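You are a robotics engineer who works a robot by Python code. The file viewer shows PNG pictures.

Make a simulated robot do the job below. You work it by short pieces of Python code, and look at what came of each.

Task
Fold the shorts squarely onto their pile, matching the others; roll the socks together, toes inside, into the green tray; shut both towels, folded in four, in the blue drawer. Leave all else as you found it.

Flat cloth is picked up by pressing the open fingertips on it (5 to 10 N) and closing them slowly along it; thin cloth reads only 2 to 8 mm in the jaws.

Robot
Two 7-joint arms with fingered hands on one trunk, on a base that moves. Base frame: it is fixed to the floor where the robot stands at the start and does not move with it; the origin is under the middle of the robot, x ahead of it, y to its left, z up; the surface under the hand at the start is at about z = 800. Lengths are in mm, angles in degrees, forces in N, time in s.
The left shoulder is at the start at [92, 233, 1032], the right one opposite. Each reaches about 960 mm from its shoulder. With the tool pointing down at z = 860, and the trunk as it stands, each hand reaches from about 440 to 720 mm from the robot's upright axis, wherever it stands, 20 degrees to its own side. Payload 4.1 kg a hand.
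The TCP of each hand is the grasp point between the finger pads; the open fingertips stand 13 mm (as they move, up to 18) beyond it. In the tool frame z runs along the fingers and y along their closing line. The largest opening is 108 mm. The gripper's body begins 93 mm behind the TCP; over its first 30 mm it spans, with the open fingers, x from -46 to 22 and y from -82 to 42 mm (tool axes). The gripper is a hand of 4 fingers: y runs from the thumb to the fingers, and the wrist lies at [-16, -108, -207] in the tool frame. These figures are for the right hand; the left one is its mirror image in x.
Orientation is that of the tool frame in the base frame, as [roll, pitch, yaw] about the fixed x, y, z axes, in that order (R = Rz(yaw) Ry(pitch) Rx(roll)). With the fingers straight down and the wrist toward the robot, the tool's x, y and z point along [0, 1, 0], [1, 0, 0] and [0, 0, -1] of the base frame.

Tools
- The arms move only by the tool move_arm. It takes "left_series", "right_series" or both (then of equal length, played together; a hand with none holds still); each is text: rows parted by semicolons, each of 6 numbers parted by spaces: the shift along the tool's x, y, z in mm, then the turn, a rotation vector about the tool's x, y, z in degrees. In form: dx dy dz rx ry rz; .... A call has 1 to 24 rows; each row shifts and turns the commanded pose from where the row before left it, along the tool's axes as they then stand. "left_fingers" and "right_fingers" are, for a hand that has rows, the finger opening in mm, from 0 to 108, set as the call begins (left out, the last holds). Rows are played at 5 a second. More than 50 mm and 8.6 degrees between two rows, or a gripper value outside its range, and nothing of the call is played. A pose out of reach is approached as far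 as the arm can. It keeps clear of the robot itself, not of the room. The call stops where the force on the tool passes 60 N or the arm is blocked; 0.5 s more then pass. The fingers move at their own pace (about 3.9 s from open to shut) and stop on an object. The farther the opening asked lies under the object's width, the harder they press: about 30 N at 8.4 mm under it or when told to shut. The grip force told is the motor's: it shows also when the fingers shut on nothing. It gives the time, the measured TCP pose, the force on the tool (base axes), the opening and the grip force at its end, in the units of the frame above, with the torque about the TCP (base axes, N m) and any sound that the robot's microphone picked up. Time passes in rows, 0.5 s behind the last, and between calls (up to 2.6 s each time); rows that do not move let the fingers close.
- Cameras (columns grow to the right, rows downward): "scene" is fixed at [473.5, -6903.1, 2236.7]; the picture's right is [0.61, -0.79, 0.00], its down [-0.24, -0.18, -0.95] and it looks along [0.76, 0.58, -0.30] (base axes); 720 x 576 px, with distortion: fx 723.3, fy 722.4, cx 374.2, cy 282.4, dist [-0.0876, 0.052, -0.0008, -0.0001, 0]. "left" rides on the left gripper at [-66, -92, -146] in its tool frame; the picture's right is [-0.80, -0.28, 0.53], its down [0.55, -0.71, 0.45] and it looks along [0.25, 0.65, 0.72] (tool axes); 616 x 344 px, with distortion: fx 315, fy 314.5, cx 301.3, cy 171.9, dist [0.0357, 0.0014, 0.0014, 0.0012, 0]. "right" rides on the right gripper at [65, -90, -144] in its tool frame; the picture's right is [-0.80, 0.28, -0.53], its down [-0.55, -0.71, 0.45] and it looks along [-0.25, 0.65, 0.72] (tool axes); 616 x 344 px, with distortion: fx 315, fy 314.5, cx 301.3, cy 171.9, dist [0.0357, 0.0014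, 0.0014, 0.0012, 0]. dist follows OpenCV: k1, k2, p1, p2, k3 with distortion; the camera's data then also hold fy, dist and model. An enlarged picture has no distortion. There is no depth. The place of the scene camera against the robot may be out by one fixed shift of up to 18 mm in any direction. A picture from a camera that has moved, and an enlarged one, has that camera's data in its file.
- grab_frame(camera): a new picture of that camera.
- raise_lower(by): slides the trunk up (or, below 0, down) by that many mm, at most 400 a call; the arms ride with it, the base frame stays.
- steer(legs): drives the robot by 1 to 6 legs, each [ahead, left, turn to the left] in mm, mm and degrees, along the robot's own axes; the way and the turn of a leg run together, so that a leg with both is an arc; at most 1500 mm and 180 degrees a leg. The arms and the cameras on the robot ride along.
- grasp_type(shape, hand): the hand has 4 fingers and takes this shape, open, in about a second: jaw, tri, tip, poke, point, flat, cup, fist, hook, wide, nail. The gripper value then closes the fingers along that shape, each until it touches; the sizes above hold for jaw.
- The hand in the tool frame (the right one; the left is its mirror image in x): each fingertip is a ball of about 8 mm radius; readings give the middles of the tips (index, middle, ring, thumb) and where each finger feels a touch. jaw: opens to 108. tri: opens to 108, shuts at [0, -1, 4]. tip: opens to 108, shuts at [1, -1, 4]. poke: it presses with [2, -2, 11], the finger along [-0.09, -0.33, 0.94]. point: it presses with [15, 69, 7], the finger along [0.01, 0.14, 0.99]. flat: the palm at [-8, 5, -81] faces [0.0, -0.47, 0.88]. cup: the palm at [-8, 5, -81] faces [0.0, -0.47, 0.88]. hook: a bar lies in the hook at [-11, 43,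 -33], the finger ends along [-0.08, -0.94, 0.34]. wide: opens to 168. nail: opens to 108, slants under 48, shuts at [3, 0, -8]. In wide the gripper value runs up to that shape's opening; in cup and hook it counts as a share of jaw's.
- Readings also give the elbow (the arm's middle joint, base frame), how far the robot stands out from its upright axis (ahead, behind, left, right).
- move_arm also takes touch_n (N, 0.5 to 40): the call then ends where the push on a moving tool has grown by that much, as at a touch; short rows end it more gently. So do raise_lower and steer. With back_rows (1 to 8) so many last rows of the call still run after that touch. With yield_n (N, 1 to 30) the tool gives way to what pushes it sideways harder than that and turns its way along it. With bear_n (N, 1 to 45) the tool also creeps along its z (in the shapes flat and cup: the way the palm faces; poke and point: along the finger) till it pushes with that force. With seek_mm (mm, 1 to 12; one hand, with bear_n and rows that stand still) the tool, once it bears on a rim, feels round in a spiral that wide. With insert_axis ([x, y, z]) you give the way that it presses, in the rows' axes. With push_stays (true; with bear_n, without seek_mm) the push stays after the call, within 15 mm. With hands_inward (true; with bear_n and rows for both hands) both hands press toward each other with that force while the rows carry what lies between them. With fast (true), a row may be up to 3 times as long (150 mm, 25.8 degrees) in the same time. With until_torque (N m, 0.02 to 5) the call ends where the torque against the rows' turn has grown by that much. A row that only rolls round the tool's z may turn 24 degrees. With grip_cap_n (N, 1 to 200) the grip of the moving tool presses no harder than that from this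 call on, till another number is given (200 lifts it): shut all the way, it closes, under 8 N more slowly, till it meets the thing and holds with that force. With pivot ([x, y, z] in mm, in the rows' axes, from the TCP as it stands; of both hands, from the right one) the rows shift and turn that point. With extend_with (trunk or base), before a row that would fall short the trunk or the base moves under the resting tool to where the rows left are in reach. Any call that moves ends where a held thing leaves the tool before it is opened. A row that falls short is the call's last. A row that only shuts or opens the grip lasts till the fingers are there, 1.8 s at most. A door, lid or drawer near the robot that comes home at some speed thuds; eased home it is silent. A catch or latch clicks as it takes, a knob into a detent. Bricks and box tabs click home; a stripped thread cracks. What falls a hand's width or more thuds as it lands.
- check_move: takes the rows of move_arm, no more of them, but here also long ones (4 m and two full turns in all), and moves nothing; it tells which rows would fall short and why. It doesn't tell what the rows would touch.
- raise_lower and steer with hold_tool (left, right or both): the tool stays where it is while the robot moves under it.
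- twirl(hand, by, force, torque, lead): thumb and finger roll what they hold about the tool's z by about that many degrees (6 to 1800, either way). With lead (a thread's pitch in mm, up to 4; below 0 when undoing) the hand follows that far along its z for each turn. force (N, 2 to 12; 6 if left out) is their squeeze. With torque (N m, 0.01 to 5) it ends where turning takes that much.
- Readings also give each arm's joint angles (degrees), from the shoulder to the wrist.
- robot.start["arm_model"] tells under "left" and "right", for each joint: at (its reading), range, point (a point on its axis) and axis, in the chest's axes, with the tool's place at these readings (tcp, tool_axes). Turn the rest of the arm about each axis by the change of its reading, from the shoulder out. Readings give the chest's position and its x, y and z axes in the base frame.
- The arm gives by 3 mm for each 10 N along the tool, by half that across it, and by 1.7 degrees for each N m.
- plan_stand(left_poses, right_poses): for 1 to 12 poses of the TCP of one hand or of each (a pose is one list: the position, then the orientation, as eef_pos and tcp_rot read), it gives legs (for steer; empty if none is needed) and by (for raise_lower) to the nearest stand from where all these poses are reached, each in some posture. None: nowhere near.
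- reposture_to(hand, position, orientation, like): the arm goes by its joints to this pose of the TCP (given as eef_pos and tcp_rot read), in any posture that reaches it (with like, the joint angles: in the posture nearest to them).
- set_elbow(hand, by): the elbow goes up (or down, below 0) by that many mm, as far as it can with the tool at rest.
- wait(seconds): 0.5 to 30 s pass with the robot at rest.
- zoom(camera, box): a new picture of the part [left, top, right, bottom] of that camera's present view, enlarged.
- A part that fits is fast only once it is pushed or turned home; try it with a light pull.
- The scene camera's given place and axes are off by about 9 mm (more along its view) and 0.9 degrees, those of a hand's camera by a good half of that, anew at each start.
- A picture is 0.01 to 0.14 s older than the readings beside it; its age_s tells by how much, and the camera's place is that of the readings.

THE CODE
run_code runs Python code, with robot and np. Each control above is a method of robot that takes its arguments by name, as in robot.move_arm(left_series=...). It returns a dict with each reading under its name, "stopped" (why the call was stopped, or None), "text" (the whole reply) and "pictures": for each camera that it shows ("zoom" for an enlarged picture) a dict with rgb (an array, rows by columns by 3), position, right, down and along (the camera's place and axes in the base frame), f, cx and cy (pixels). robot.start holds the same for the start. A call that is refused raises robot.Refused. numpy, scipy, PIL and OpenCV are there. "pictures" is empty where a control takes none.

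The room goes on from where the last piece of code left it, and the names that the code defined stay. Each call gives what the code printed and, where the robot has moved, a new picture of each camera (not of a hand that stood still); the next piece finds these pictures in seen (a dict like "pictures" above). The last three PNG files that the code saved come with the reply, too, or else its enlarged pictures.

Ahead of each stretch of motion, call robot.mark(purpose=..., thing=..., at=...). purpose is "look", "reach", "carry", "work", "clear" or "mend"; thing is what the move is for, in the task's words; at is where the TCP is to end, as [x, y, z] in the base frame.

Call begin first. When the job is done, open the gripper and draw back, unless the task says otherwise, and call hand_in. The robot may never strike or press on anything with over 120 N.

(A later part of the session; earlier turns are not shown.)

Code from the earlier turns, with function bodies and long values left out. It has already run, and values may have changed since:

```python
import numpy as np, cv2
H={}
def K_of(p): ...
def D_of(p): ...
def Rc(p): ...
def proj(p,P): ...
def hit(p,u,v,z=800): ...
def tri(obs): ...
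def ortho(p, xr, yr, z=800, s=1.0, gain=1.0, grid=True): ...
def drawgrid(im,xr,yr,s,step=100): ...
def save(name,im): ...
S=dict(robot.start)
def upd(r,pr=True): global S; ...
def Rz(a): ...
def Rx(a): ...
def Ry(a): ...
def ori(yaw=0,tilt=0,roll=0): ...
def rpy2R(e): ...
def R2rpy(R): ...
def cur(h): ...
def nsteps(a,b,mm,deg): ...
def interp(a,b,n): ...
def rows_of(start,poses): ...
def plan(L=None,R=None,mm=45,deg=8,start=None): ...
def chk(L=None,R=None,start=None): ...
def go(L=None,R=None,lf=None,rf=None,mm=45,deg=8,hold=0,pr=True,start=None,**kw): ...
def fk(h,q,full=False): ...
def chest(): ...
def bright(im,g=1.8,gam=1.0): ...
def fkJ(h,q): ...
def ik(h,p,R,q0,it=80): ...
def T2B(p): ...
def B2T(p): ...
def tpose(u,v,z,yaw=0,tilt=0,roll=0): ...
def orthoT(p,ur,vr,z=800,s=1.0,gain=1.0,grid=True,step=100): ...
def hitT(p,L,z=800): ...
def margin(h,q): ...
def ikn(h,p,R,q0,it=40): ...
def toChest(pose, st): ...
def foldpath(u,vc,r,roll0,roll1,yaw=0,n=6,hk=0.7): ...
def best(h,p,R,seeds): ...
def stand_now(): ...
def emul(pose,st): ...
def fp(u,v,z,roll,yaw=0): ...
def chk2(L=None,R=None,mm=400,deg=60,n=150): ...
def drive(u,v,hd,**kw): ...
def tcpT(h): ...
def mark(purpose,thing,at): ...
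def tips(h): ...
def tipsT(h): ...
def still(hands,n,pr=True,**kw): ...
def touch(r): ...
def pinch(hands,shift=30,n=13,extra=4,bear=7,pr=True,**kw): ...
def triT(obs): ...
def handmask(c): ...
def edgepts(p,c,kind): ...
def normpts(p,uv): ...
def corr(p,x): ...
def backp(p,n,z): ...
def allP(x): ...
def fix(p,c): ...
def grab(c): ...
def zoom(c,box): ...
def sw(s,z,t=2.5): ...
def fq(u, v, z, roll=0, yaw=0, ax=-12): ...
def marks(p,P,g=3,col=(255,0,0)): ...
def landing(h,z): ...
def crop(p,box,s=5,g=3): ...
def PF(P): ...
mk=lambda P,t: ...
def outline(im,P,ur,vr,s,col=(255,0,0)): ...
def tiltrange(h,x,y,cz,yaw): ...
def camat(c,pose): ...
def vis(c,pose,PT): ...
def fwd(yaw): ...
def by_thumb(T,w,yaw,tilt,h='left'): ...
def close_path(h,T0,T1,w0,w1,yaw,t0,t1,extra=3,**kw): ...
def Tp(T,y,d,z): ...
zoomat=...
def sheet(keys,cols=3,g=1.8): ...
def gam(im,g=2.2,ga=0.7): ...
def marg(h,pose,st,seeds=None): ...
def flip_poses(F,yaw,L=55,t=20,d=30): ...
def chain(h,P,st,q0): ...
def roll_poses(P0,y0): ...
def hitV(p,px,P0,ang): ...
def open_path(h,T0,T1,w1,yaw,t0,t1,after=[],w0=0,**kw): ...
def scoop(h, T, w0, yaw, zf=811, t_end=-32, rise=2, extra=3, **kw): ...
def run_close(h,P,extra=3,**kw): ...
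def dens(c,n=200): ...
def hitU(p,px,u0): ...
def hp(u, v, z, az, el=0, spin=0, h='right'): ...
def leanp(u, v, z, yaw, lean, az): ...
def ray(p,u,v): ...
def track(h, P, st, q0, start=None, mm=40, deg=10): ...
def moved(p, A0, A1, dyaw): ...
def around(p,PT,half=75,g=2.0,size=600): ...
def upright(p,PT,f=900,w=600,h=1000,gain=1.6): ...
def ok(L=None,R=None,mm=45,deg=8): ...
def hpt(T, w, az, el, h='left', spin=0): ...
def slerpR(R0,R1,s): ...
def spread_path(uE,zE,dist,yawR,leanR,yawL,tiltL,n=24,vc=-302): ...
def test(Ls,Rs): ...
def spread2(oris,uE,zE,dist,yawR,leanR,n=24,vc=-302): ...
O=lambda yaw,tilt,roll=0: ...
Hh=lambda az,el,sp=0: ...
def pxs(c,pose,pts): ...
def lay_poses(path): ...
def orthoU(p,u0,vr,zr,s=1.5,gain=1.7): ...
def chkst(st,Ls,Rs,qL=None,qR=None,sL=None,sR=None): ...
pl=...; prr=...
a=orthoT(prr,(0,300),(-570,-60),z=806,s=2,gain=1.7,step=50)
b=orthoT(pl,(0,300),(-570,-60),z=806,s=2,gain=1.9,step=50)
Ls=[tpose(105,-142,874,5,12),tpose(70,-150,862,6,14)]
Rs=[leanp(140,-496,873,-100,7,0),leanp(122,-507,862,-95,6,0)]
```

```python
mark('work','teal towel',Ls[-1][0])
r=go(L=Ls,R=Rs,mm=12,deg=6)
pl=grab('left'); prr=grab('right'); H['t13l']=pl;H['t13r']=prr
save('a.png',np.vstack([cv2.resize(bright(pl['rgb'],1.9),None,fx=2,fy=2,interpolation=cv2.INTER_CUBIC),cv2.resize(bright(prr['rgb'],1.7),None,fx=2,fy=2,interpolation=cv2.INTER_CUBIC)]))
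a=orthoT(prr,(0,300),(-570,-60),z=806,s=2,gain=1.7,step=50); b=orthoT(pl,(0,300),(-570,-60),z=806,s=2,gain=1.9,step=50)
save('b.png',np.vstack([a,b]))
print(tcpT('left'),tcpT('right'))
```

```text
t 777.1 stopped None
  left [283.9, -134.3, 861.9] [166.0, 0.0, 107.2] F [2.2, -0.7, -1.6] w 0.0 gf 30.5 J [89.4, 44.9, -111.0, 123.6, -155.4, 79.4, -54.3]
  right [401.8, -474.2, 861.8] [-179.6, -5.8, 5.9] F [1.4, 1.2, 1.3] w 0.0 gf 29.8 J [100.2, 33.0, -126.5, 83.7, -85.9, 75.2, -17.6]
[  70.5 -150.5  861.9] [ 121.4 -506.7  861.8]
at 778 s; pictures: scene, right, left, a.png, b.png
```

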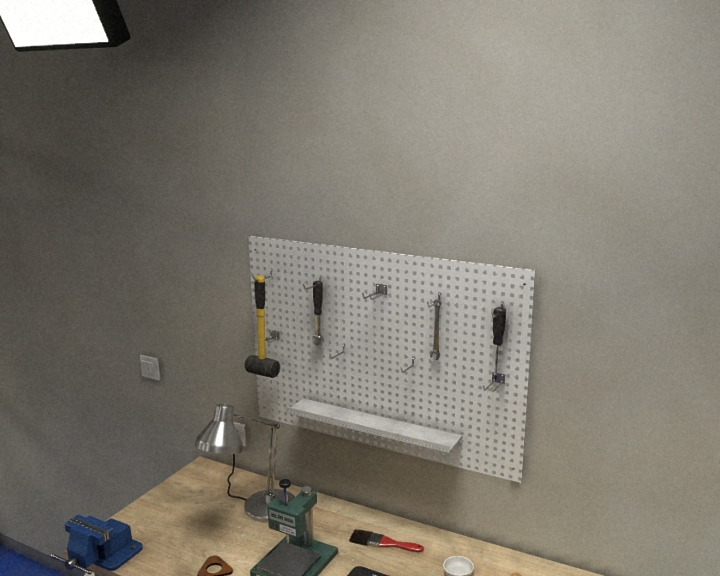

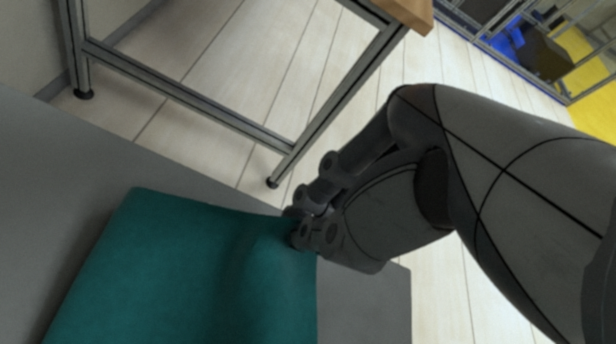

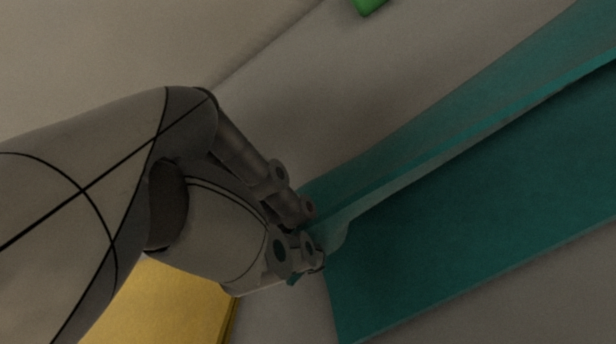

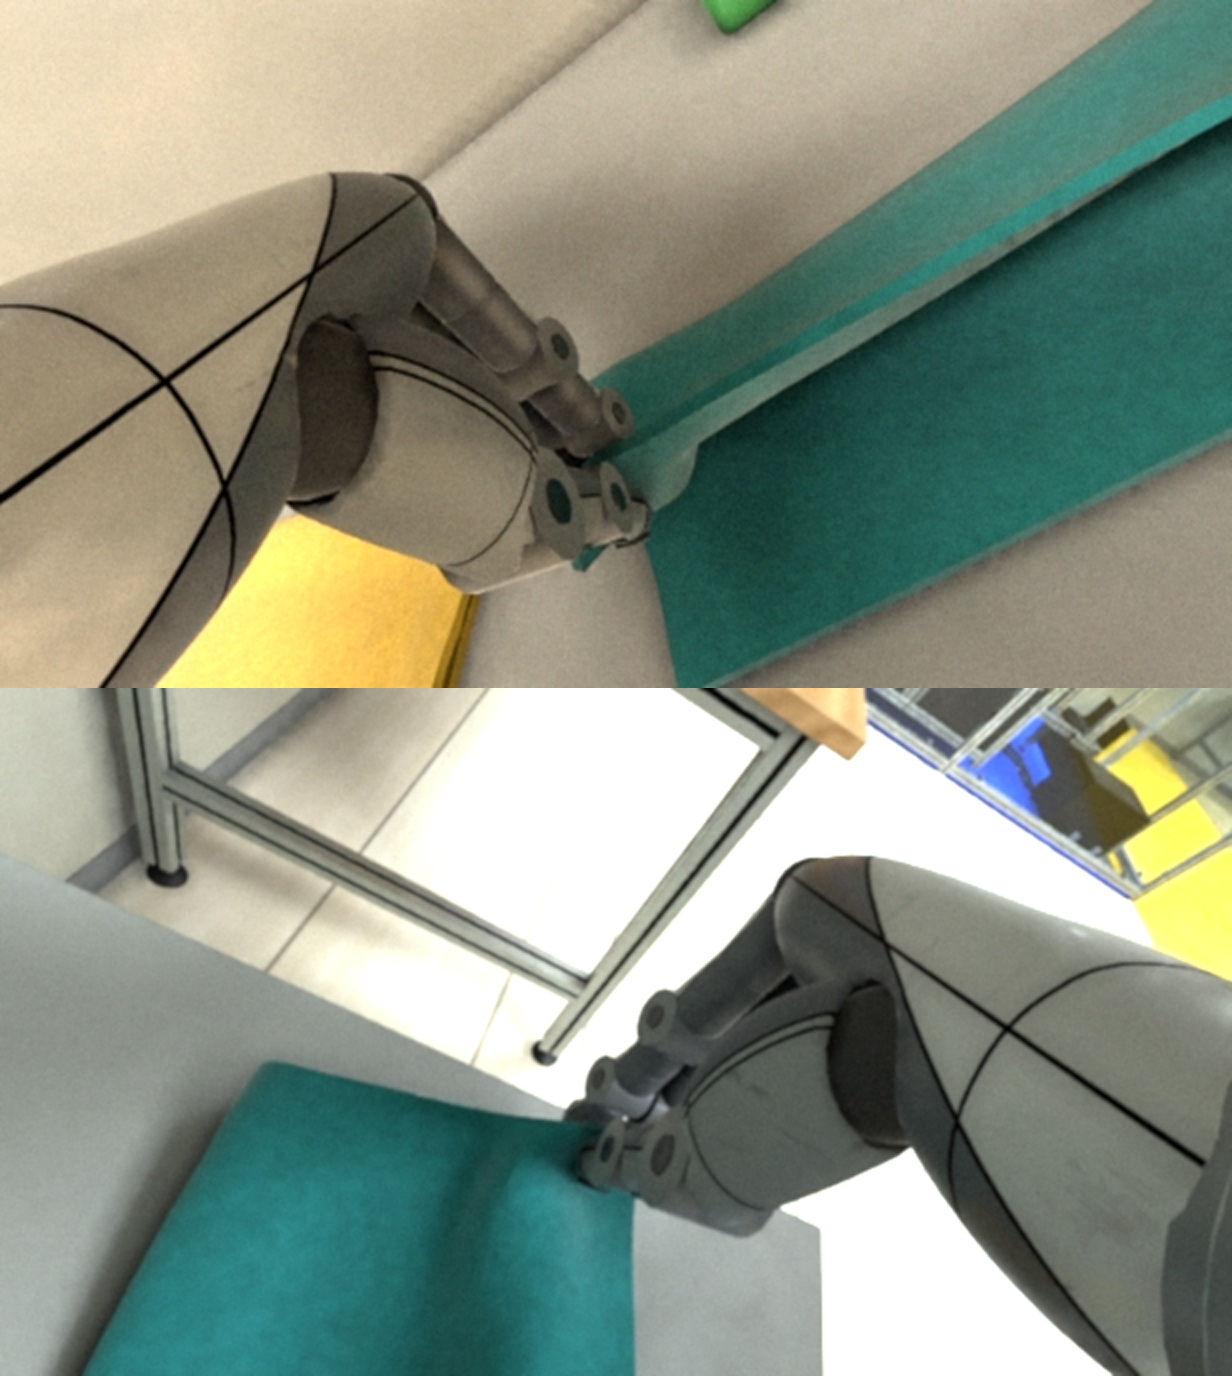

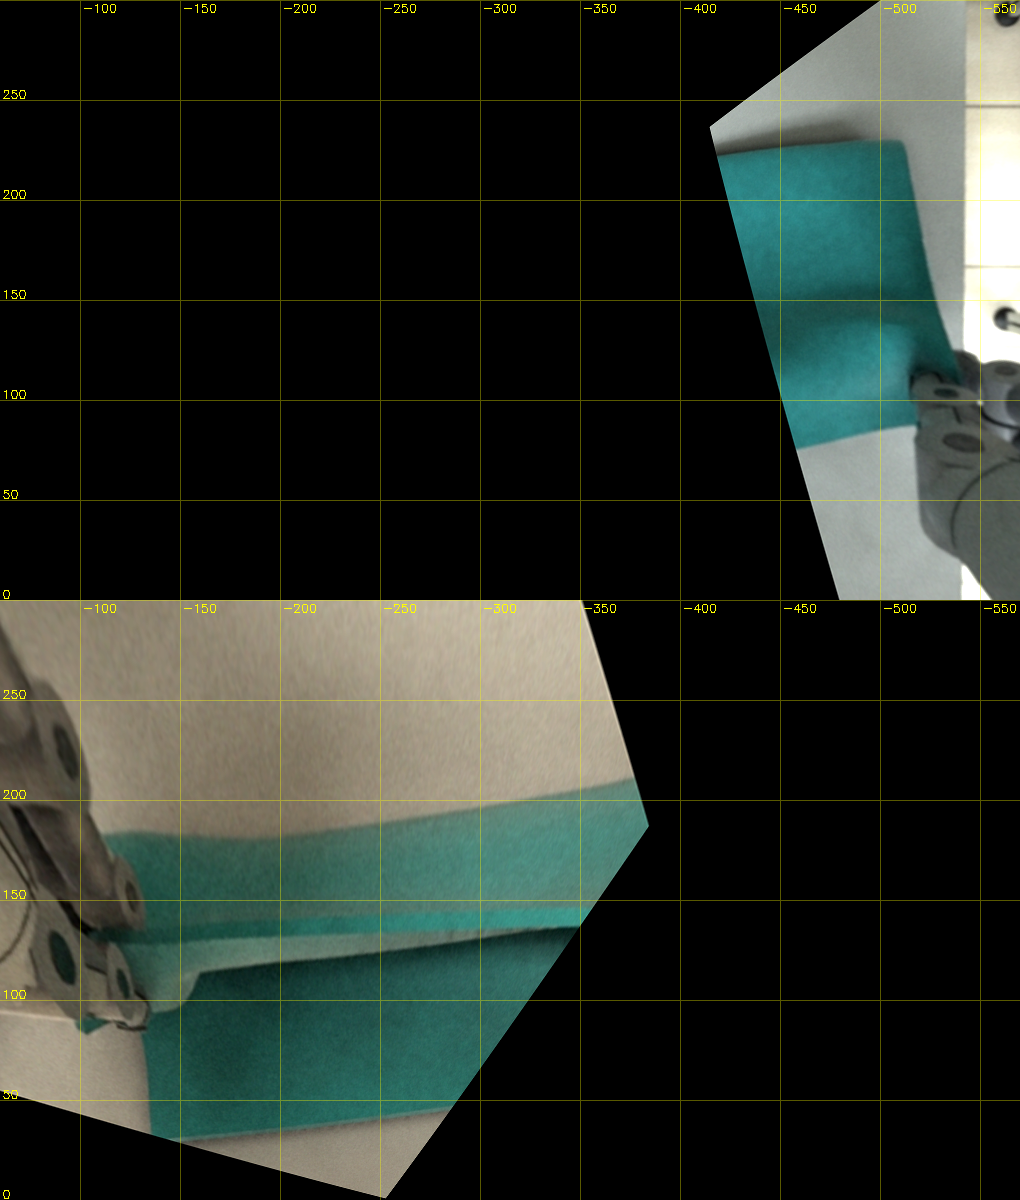

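```python
Ls=[tpose(58,-152,846,9,27),tpose(50,-153,829,10,38)]
Rs=[leanp(111,-510,851,-93,5,0),leanp(101,-511,840,-90,4,0)]
if ok(L=Ls,R=Rs):
    mark('work','teal towel',Ls[-1][0])
    r=go(L=Ls,R=Rs,mm=10,deg=5)
    pl=grab('left'); prr=grab('right'); H['t14l']=pl;H['t14r']=prr
    save('a.png',np.vstack([cv2.resize(bright(pl['rgb'],1.9),None,fx=2,fy=2,interpolation=cv2.INTER_CUBIC),cv2.resize(bright(prr['rgb'],1.7),None,fx=2,fy=2,interpolation=cv2.INTER_CUBIC)]))
    print(tcpT('left'),tcpT('right'),tipsT('left'))
```

```text
t 780.6 stopped None
  left [264.3, -141.1, 829.4] [142.1, 0.2, 110.9] F [0.7, -1.0, 0.6] w 0.0 gf 30.2 J [89.5, 17.1, -132.9, 120.0, -163.7, 111.2, -21.3]
  right [383.5, -482.6, 840.1] [179.8, -4.0, 10.9] F [0.6, 1.6, 0.5] w 0.0 gf 29.8 J [98.4, 33.1, -126.4, 87.0, -90.1, 74.2, -17.8]
[  49.9 -153.4  829.4] [ 101.8 -511.4  840.1] [[  57.2 -161.4  827.9]
 [  53.8 -142.9  826.1]
 [  44.2 -125.9  829.3]
 [  44.4 -155.7  819.3]]
at 781 s; pictures: scene, right, left, a.png
```

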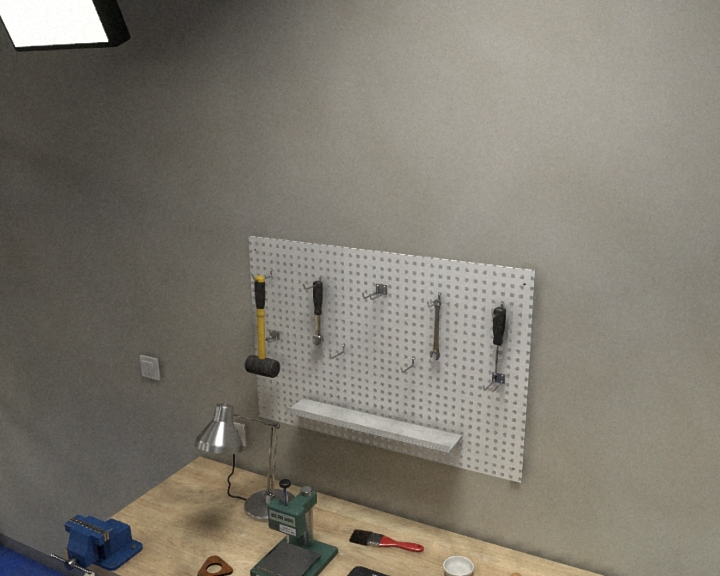

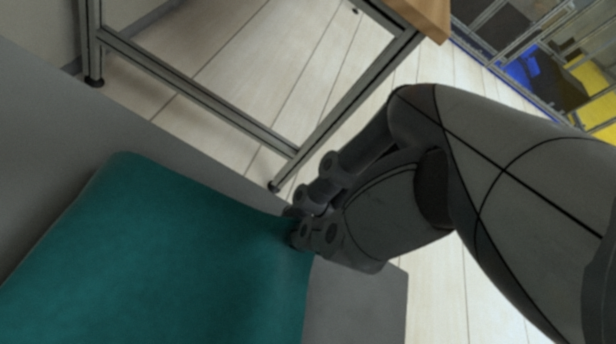

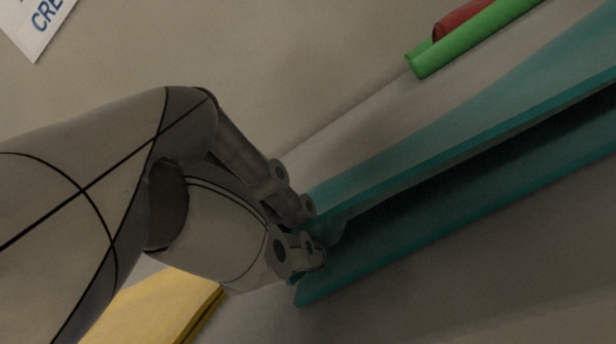

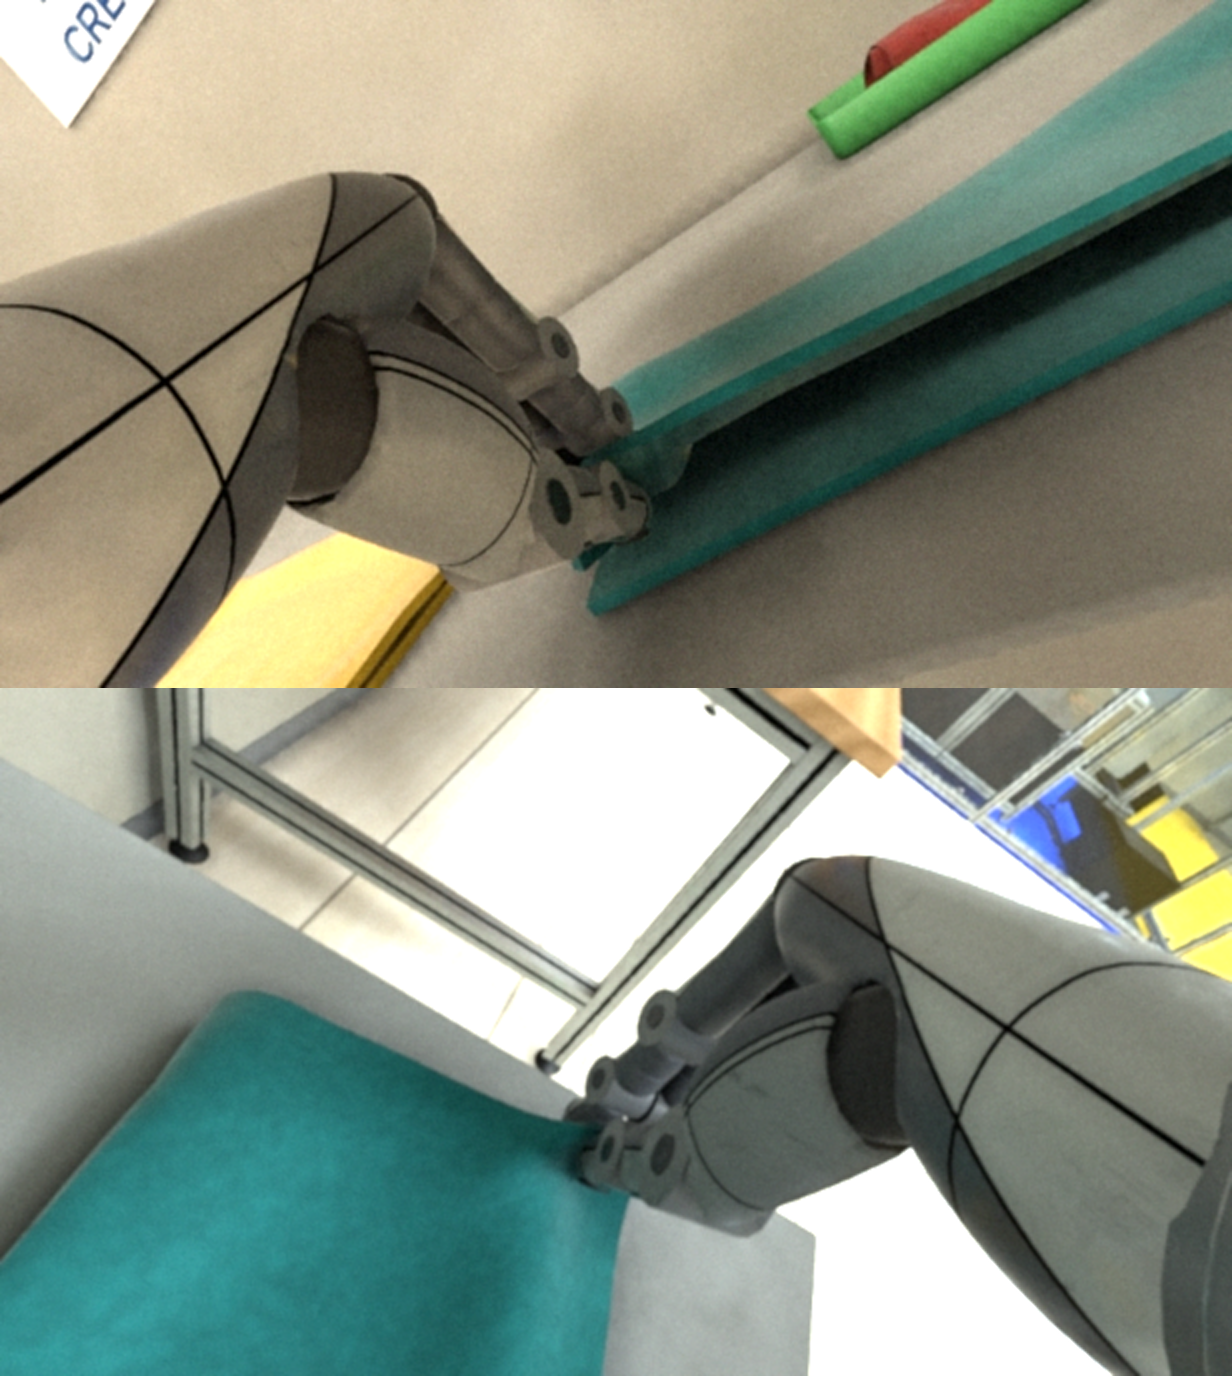

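```python
print(hitT(pl,((297,306),(450,221),(614,150)),803))
print(hitT(prr,((125,152),(80,197),(2,286)),812),hitT(prr,((314,262),(303,340)),835))
T0=tipsT('left')[3].astype(float); b=np.array([*fwd(8),0])
A=[by_thumb(T0-b*16+[0,0,1],24,8,32,'left'),by_thumb(T0-b*34+[0,0,5],24,5,28,'left'),tpose(20,-150,880,-5,15),tpose(40,-170,960,-35,10)]
print(ok(L=[by_thumb(T0,24,10,36,'left')]+A))
print(B2T(by_thumb(T0,0,10,38,'left')[0]),tcpT('left'))
print(pxs('left',A[-1],[(29,-136,806),(80,-530,806),(178,-115,806),(230,-510,806)]))
```

```text
[[  27.7 -138.4  803. ]
 [  43.2 -228.   803. ]
 [  43.8 -291.8  803. ]]
[[ 216.8 -508.9  812. ]
 [ 217.1 -473.5  812. ]
 [ 213.9 -426.5  812. ]] [[  89.6 -492.4  835. ]
 [  84.  -451.4  835. ]]
True
[  48.95479211 -156.92772048  826.82572729] [  49.9 -153.4  829.4]
['-', (517, 26), (278, 293), (401, 52)]
at 781 s; pictures: scene
```

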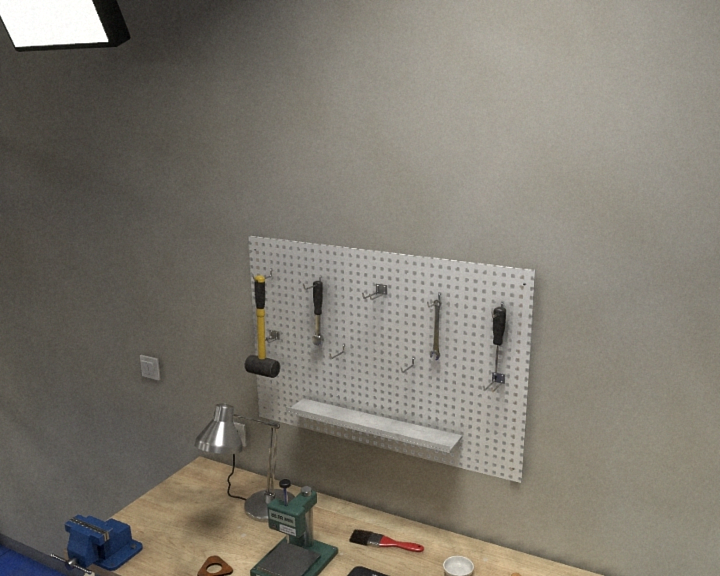

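```python
pc,Rc=cur('left'); T0=B2T(pc+Rc@np.array([2,-8,3.3]))
A=[by_thumb(T0-b*6+[0,0,1],24,10,36,'left'),by_thumb(T0-b*18+[0,0,2],24,8,33,'left'),by_thumb(T0-b*34+[0,0,6],24,5,28,'left'),tpose(15,-150,880,-5,15),tpose(20,-150,970,-35,8)]
print(ok(L=A))
mark('clear','teal towel',A[-1][0])
r=open_path('left',T0,T0+[0,0,1],24,10,38,37,after=A)
pl=grab('left'); prr=grab('right'); H['t15l']=pl;H['t15r']=prr
save('a.png',cv2.resize(bright(pl['rgb'],1.9),None,fx=2,fy=2,interpolation=cv2.INTER_CUBIC))
save('b.png',orthoT(pl,(-20,280),(-570,-60),z=808,s=2,gain=1.9,step=50))
```

```text
True
t 783.5 stopped None
  left [229.4, -143.8, 881.4] [164.9, -0.1, 95.3] F [1.4, -0.2, -2.4] w 24.1 gf 0.1 J [108.2, 30.1, -136.0, 135.9, -164.1, 77.8, -27.4]
  right [383.5, -482.4, 840.0] [179.8, -4.0, 10.9] F [0.0, 0.8, 0.5] w 0.0 gf 30.0 J [98.4, 33.1, -126.4, 87.0, -90.1, 74.2, -17.9]
Traceback (most recent call last):
  File "code256", line 6, in <module>
    pl=grab('left'); prr=grab('right'); H['t15l']=pl;H['t15r']=prr
  File "code43", line 6, in grab
    def grab(c): return fix(robot.grab_frame(camera=c)['pictures'][c],c)
                        ~~~^^^^^^^^^^^^^^^^^^^^^^^^^^^^^^^^^^^^^^^^^^^^^
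  File "code43", line 5, in fix
    q=corr(p,CAL[c]); q['cal']=True; return q
  File "code42", line 34, in corr
    q=dict(p); R=Rc(p); q['position']=np.array(p['position'])+R.T@x[3:6]
                 ~~^^^
TypeError: 'numpy.ndarray' object is not callable
at 783 s; pictures: scene, left
```

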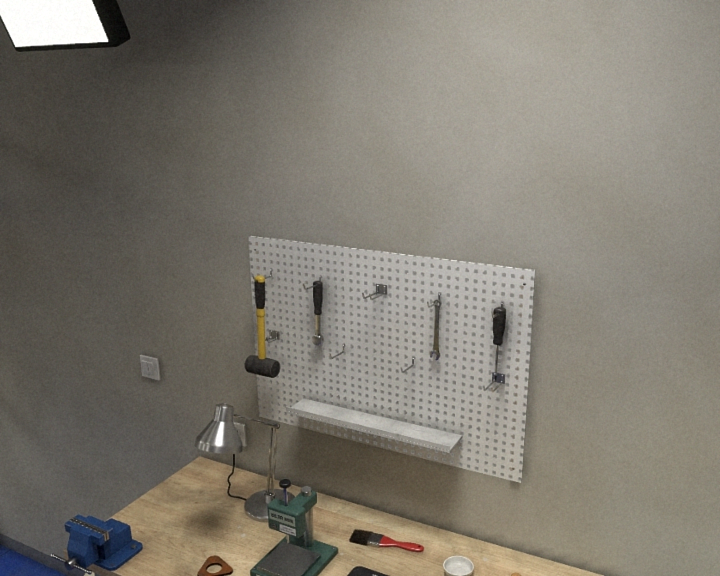

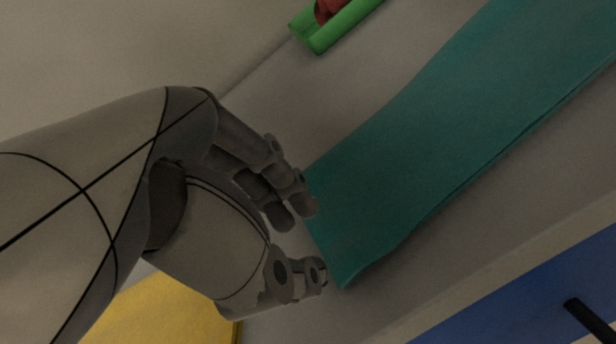

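```python
print(r['text'][:900])
def Rc(p): return np.array([p['right'],p['down'],p['along']],float)
prr=grab('right'); print(prr['position']-H['t14r']['position'],prr['along']-H['t14r']['along'])
pl=grab('left'); H['t15l']=pl;H['t15r']=prr
save('b.png',orthoT(pl,(-20,280),(-570,-60),z=808,s=2,gain=1.9,step=50))
print(tcpT('left'))
```

```text
time: 783.5
left_eef_pos: [229.4, -143.8, 881.4]
left_tcp_rot: [164.9, -0.1, 95.3]
left_contact_force: [1.4, -0.2, -2.4]
left_ft_torque: [0.07, -0.16, -0.06]
left_grip_width: 24.1
left_finger_force: 0.1
left_shape: jaw
left_fingertips: [[-9.7, 19.9, 4.8], [10.6, 19.9, 5.1], [28.4, 19.8, 0.2], [1.8, -19.7, 3.1]]
left_joint angles: [108.2, 30.1, -136.0, 135.9, -164.1, 77.8, -27.4]
left_elbow: [165.0, -40.0, 1359.0]
left hand out of reach, approached as far as the arm can: row 12 (row 12: joint 5 at its end (1 is at the shoulder); short by 21.0 mm and 7.0 degrees)
right_eef_pos: [383.5, -482.4, 840.0]
right_tcp_rot: [179.8, -4.0, 10.9]
right_contact_force: [0.0, 0.8, 0.5]
right_ft_torque: [0.11, 0.1, 0.05]
right_grip_width: 0.0
right_finger_force: 30.0
right_shape: jaw
right_fingertips: [[11.0, 3.3, 5.6], [-8.9, -2.6, 2.2], [-27.6, -0.1, -0.1], [1.5, -6.4, 3.4]]
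right_joint angles: [98.4, 3
[ 0.10144178  0.30175324 -0.20380937] [-0.00020116 -0.00020075  0.00019854]
[  15.2 -149.4  881.4]
at 783 s; pictures: b.png
```

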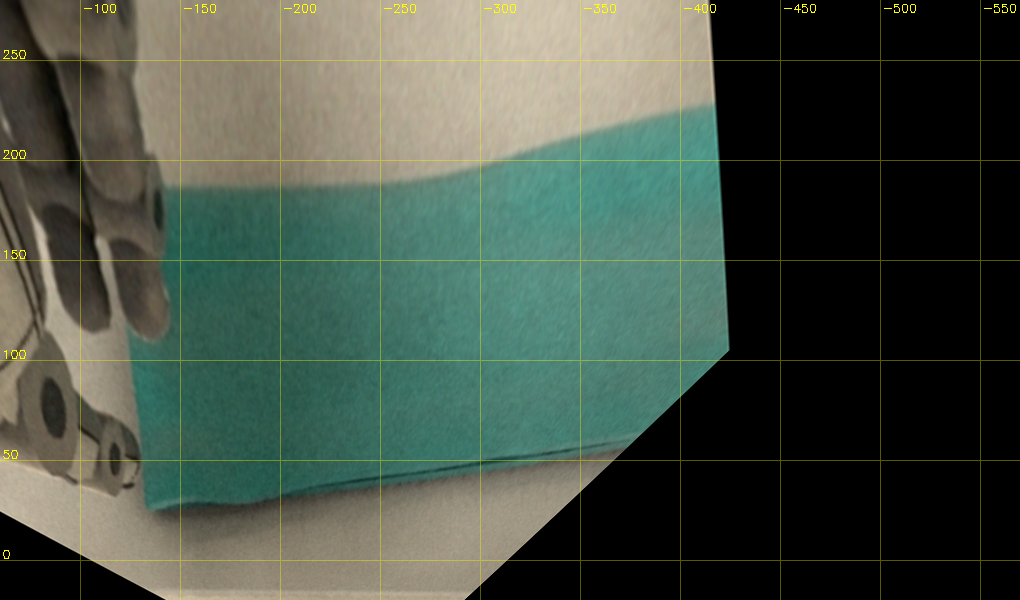

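```python
LL=[tpose(50,-150,925,-12,8),tpose(70,-150,975,-40,8)]
RR=[leanp(96,-511.5,833,-88,4,0),leanp(92,-512,826,-86,3,0)]
print(ok(L=LL,R=RR),pxs('left',LL[-1],[(29,-136,806),(73,-530,806),(178,-115,806),(220,-510,806)]))
if ok(L=LL,R=RR):
    mark('work','teal towel',RR[-1][0])
    r=go(L=LL,R=RR,mm=20,deg=6)
    print(tcpT('left'),tcpT('right'))
    zl=zoomat('left',[100,-510,815],60)
    save('a.png',cv2.resize(bright(zl['rgb'],1.9),None,fx=2,fy=2,interpolation=cv2.INTER_CUBIC))
```

```text
True ['-', (524, 18), (306, 298), (407, 49)]
t 785.6 stopped None
  left [283.6, -133.1, 974.7] [172.1, -0.2, 60.9] F [0.5, 0.7, -1.7] w 24.1 gf 0.0 J [118.5, 58.7, -131.6, 123.2, -156.2, 19.4, -79.8]
  right [373.5, -484.5, 826.3] [180.0, -3.0, 15.2] F [0.6, 0.1, 0.1] w 0.0 gf 30.4 J [97.7, 32.8, -127.2, 89.0, -92.9, 72.2, -18.7]
[  70.4 -149.3  974.7] [  91.6 -511.4  826.3]
at 786 s; pictures: scene, right, left, a.png
```

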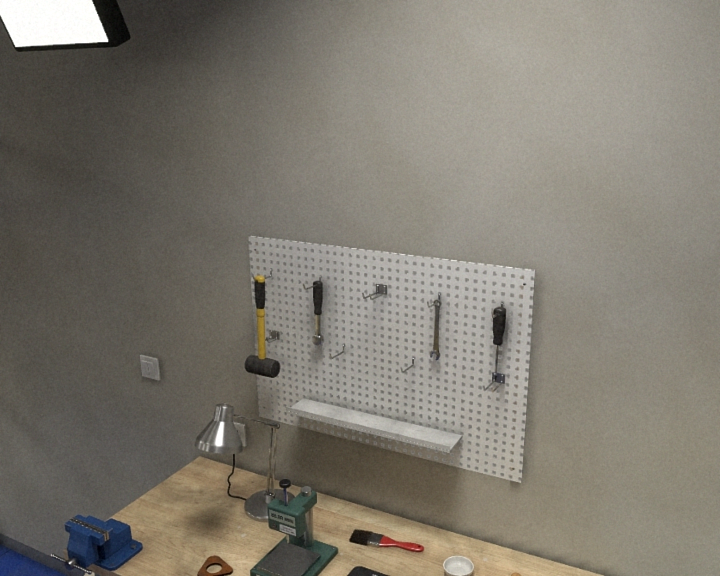

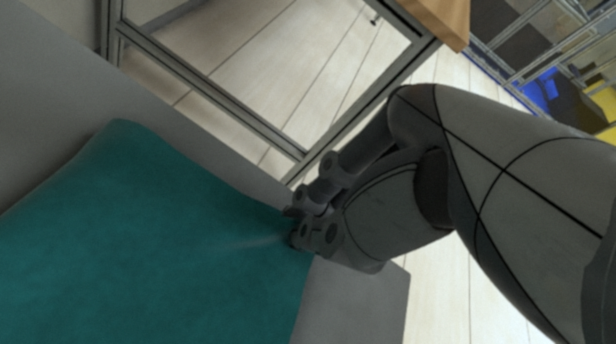

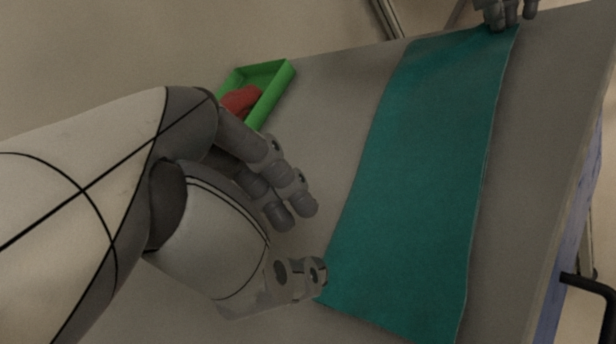

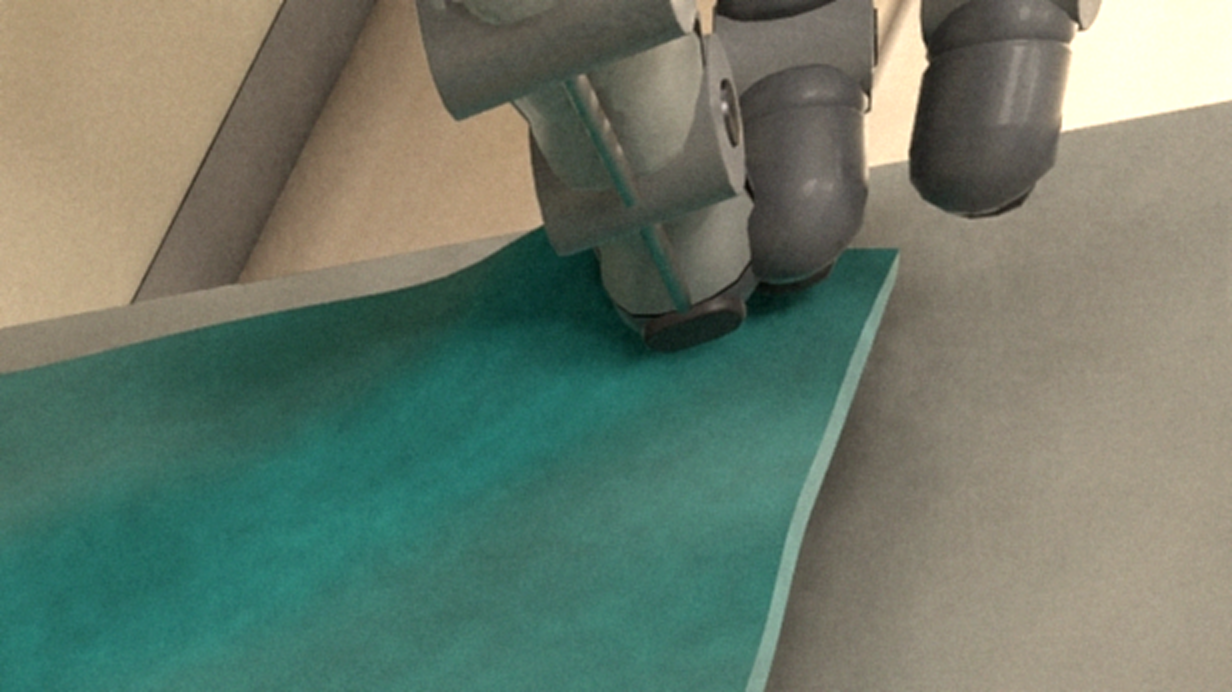

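```python
RR=[leanp(92,-512,828,-86,3,0),leanp(92,-512,830,-86,3,0),leanp(92,-514,850,-86,3,0),leanp(90,-490,930,-70,5,0),leanp(70,-450,990,-40,8,0)]
mark('clear','teal towel',RR[-1][0])
rows=rows_of(cur('right'),[leanp(92,-512,826+0.8*i,-86,3,0) for i in range(1,6)])
last=leanp(92,-512,830,-86,3,0); P=[]
for a_ in RR[2:]:
    P+=interp(last,a_,nsteps(last,a_,25,8)); last=a_
rows+=rows_of(leanp(92,-512,830,-86,3,0),P); print(len(rows))
r=upd(robot.move_arm(right_series='; '.join(rows),right_fingers=30))
pl=grab('left'); prr=grab('right'); H['t16l']=pl;H['t16r']=prr
save('b.png',np.vstack([orthoT(pl,(-20,280),(-570,-60),z=810,s=2,gain=1.9,step=50),orthoT(prr,(-20,280),(-570,-60),z=810,s=2,gain=1.9,step=50)]))
zl=zoomat('left',[110,-450,815],80)
save('a.png',cv2.resize(bright(zl['rgb'],1.9),None,fx=2,fy=2,interpolation=cv2.INTER_CUBIC))
```

```text
14
t 789.6 stopped None
  left [283.2, -133.0, 975.1] [172.1, -0.1, 61.1] F [0.5, 0.3, -0.8] w 24.1 gf 0.0 J [118.5, 58.7, -131.6, 123.2, -156.3, 19.5, -79.7]
  right [340.5, -429.8, 989.9] [173.6, -5.1, 61.4] F [0.6, 0.4, 1.1] w 33.0 gf 0.1 J [120.6, 39.2, -124.6, 117.9, -110.9, 69.8, -33.0]
at 790 s; pictures: scene, right, b.png, a.png
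```

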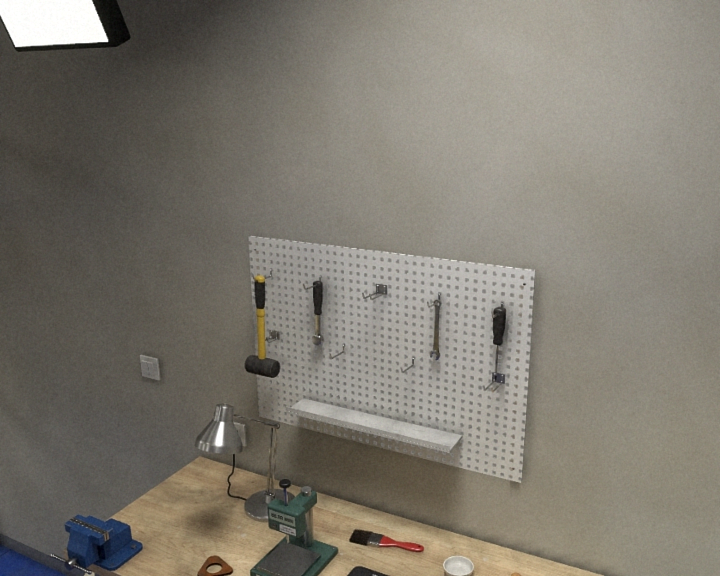

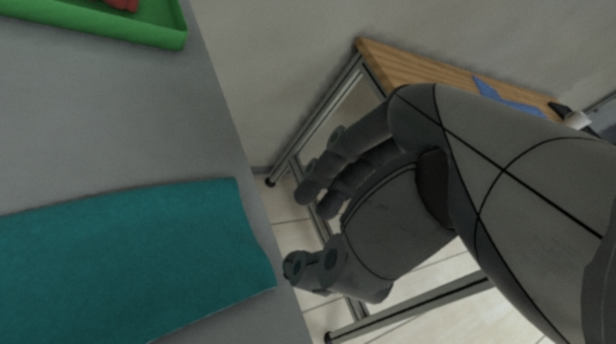

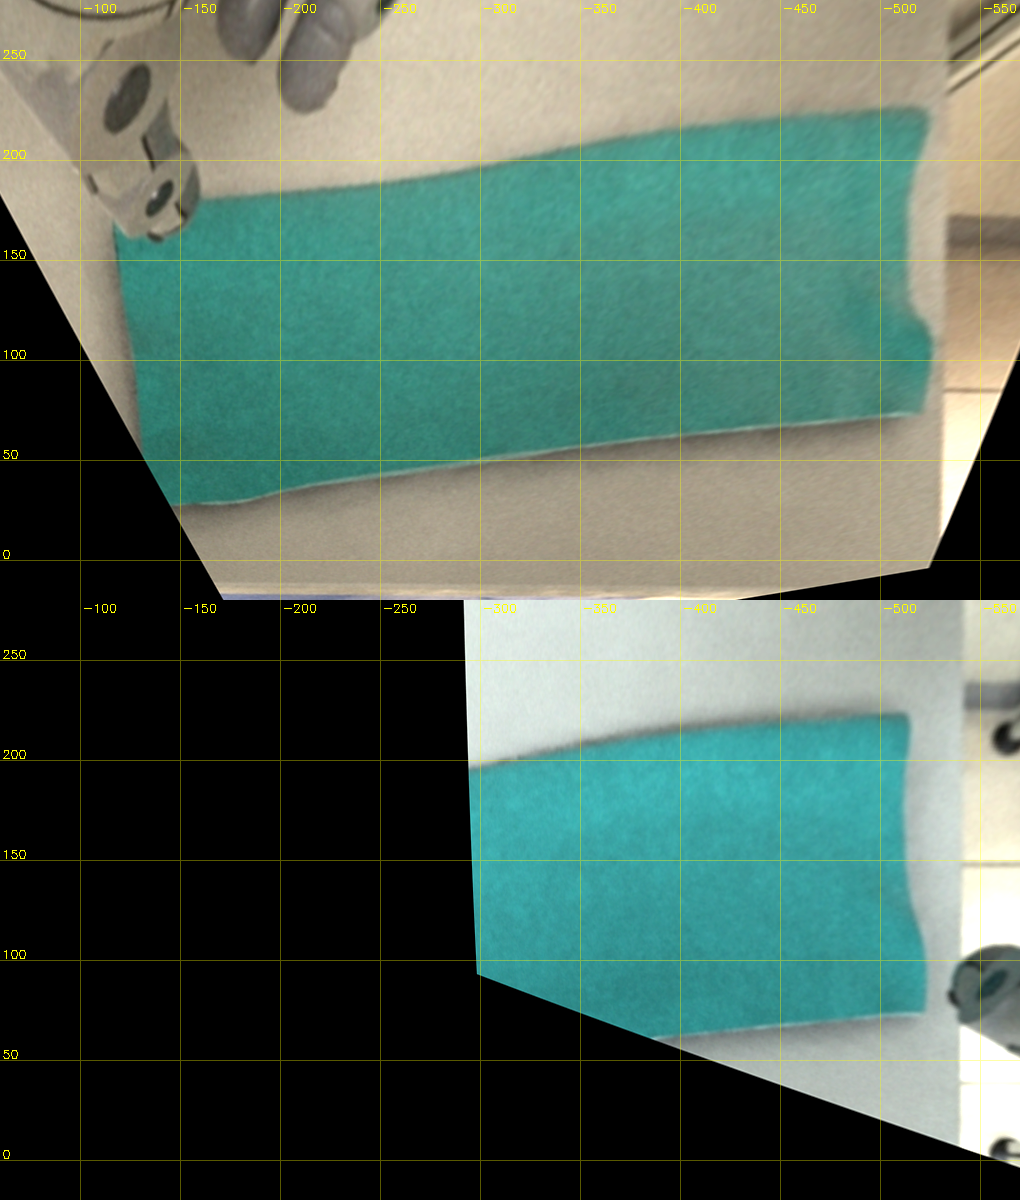

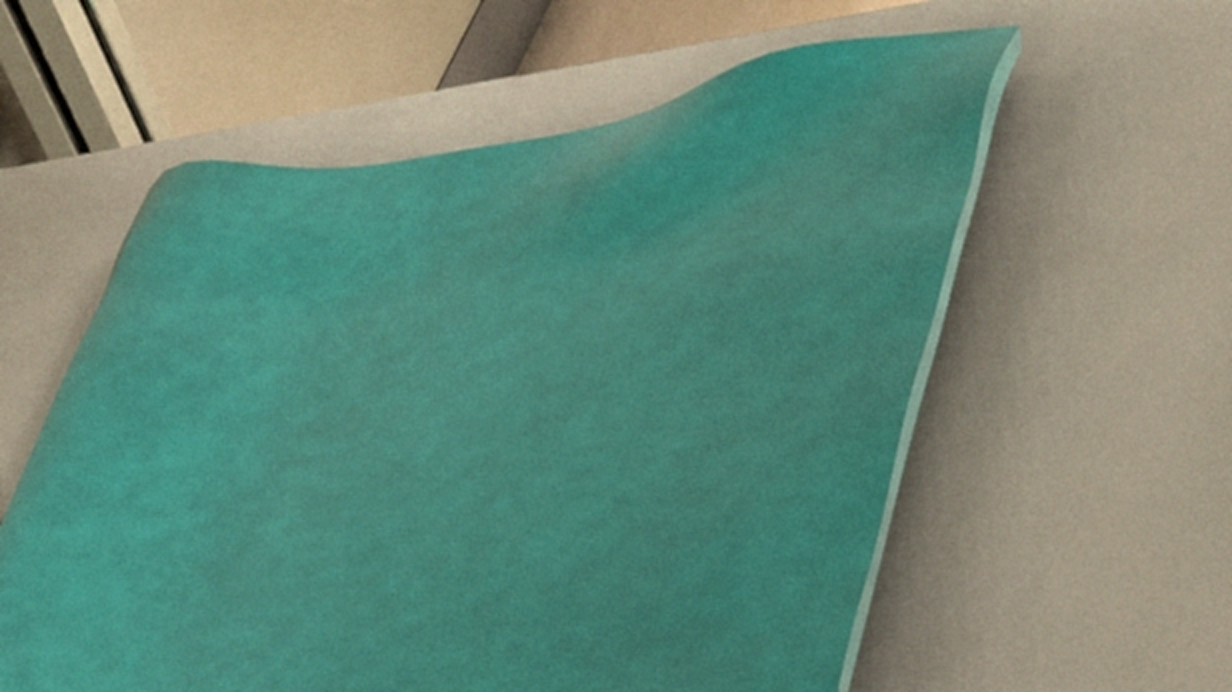

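```python
z1=zoomat('left',[40,-200,808],70); z2=zoomat('left',[55,-330,808],60); z3=zoomat('right',[75,-500,808],60); z4=zoomat('right',[200,-505,808],60)
save('a.png',np.vstack([np.hstack([bright(z1['rgb'],2.2),bright(z2['rgb'],2.2)]),np.hstack([bright(z3['rgb'],2.0),bright(z4['rgb'],2.0)])]))
print(B2T(pl['position']),B2T(prr['position']))
```

```text
[ -58.79525214 -129.16780762 1107.38613499] [  12.87243089 -331.34848969 1133.87222772]
at 790 s; pictures: a.png
```

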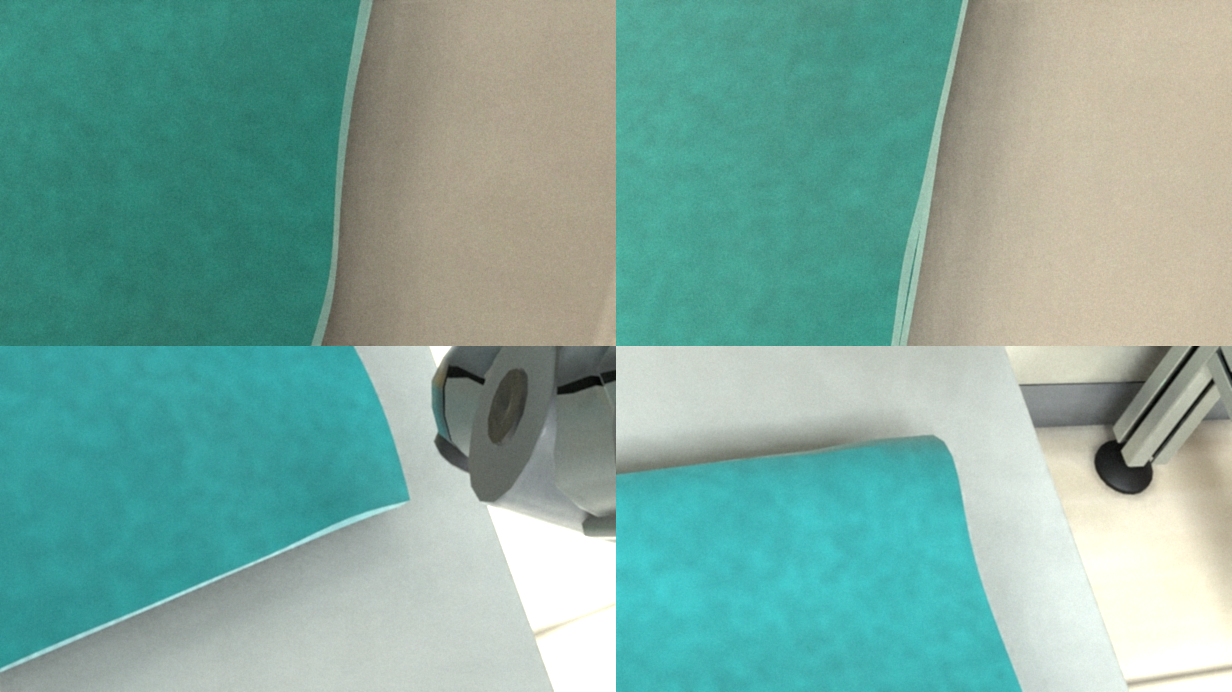

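```python
print(S['stands out'],S['trunk travel left (down, up)'],S['chest position'])
qL=S['left_joint angles']; qR=S['right_joint angles']
l0=tcpT('left'); r0=tcpT('right'); st0=stand_now()
for ub,vb in ((-760,-200),(-800,-200),(-840,-200),(-800,-280),(-760,-280)):
  for zc in (1100,1000):
    for tilt in (40,55):
        st=(ub,vb,0,zc); d=np.array([ub-st0[0],vb-st0[1],zc-st0[3]])
        s0=tpose(*(l0+d),-40,8)
        zt=np.array([np.sin(np.radians(tilt)),0,-np.cos(np.radians(tilt))])
        G=np.array([-46,-181,695.])
        P=[tpose(*(G-zt*90),0,tilt),tpose(*G,0,tilt),tpose(*(G-[150,0,0]),0,tilt),tpose(*(G-[300,0,0]),0,tilt),tpose(*(G-[360,0,0]),0,tilt)]
        print(ub,vb,zc,tilt,track('left',P,st,qL,start=s0))
```

```text
[620.0, 290.0, 500.0, 370.0] [-727.0, 213.0] [-227.7, -385.3, 1220.5]
-760 -200 1100 40 ([-7, 4, 5, 1, -28], [97, -21, -133, 119, -134, 114, 0])
-760 -200 1100 55 ([-144, -85, -94, -106, -111], [-33, 18, -25, 119, -163, -9, -171])
-760 -200 1000 40 ([1, 7, 8, 4, -13], [115, -22, -122, 130, -122, 114, 8])
-760 -200 1000 55 ([-169, -86, -95, -107, -112], [-32, 19, -20, 139, -162, 13, -171])
-800 -200 1100 40 ([-11, 3, 4, 4, -8], [98, -22, -137, 115, -135, 114, 2])
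-800 -200 1100 55 ([-164, -83, -92, -104, -110], [-27, 17, -24, 117, -162, -5, -171])
-800 -200 1000 40 ([1, 6, 7, 8, 1], [117, -22, -127, 127, -125, 111, 8])
-800 -200 1000 55 ([-283, -83, -92, -104, -109], [-26, 17, -19, 136, -162, 18, -171])
-840 -200 1100 40 ([-90, 3, 3, 7, 2], [97, -18, -138, 113, -141, 113, -3])
-840 -200 1100 55 ([-83, -80, -89, -103, -108], [-21, 17, -23, 114, -161, -2, -171])
-840 -200 1000 40 ([2, 6, 6, 11, 7], [116, -16, -130, 126, -131, 108, 3])
-840 -200 1000 55 ([-289, -80, -89, -101, -106], [-19, 16, -18, 133, -162, 20, -171])
-800 -280 1100 40 ([-358, -182, -63, -71, -74], [-30, 20, -13, 130, -162, 22, -171])
-800 -280 1100 55 ([-135, -65, -72, -81, -85], [-31, 21, -17, 120, -161, -6, -171])
-800 -280 1000 40 ([-4, 1, 1, 4, -6], [111, -22, -139, 136, -128, 113, 21])
-800 -280 1000 55 ([-137, -61, -67, -73, -77], [-32, 19, -12, 137, -163, 11, -171])
-760 -280 1100 40 ([-240, -303, -64, -72, -75], [-36, 21, -14, 133, -162, 18, -171])
-760 -280 1100 55 ([-68, -67, -73, -82, -86], [-37, 22, -18, 122, -162, -10, -171])
-760 -280 1000 40 ([-71, 1, 1, 1, -22], [111, -22, -134, 138, -123, 114, 21])
-760 -280 1000 55 ([-67, -66, -72, -79, -84], [-38, 22, -13, 138, -161, 4, -171])
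at 790 s; pictures: none, as the robot has not moved
```

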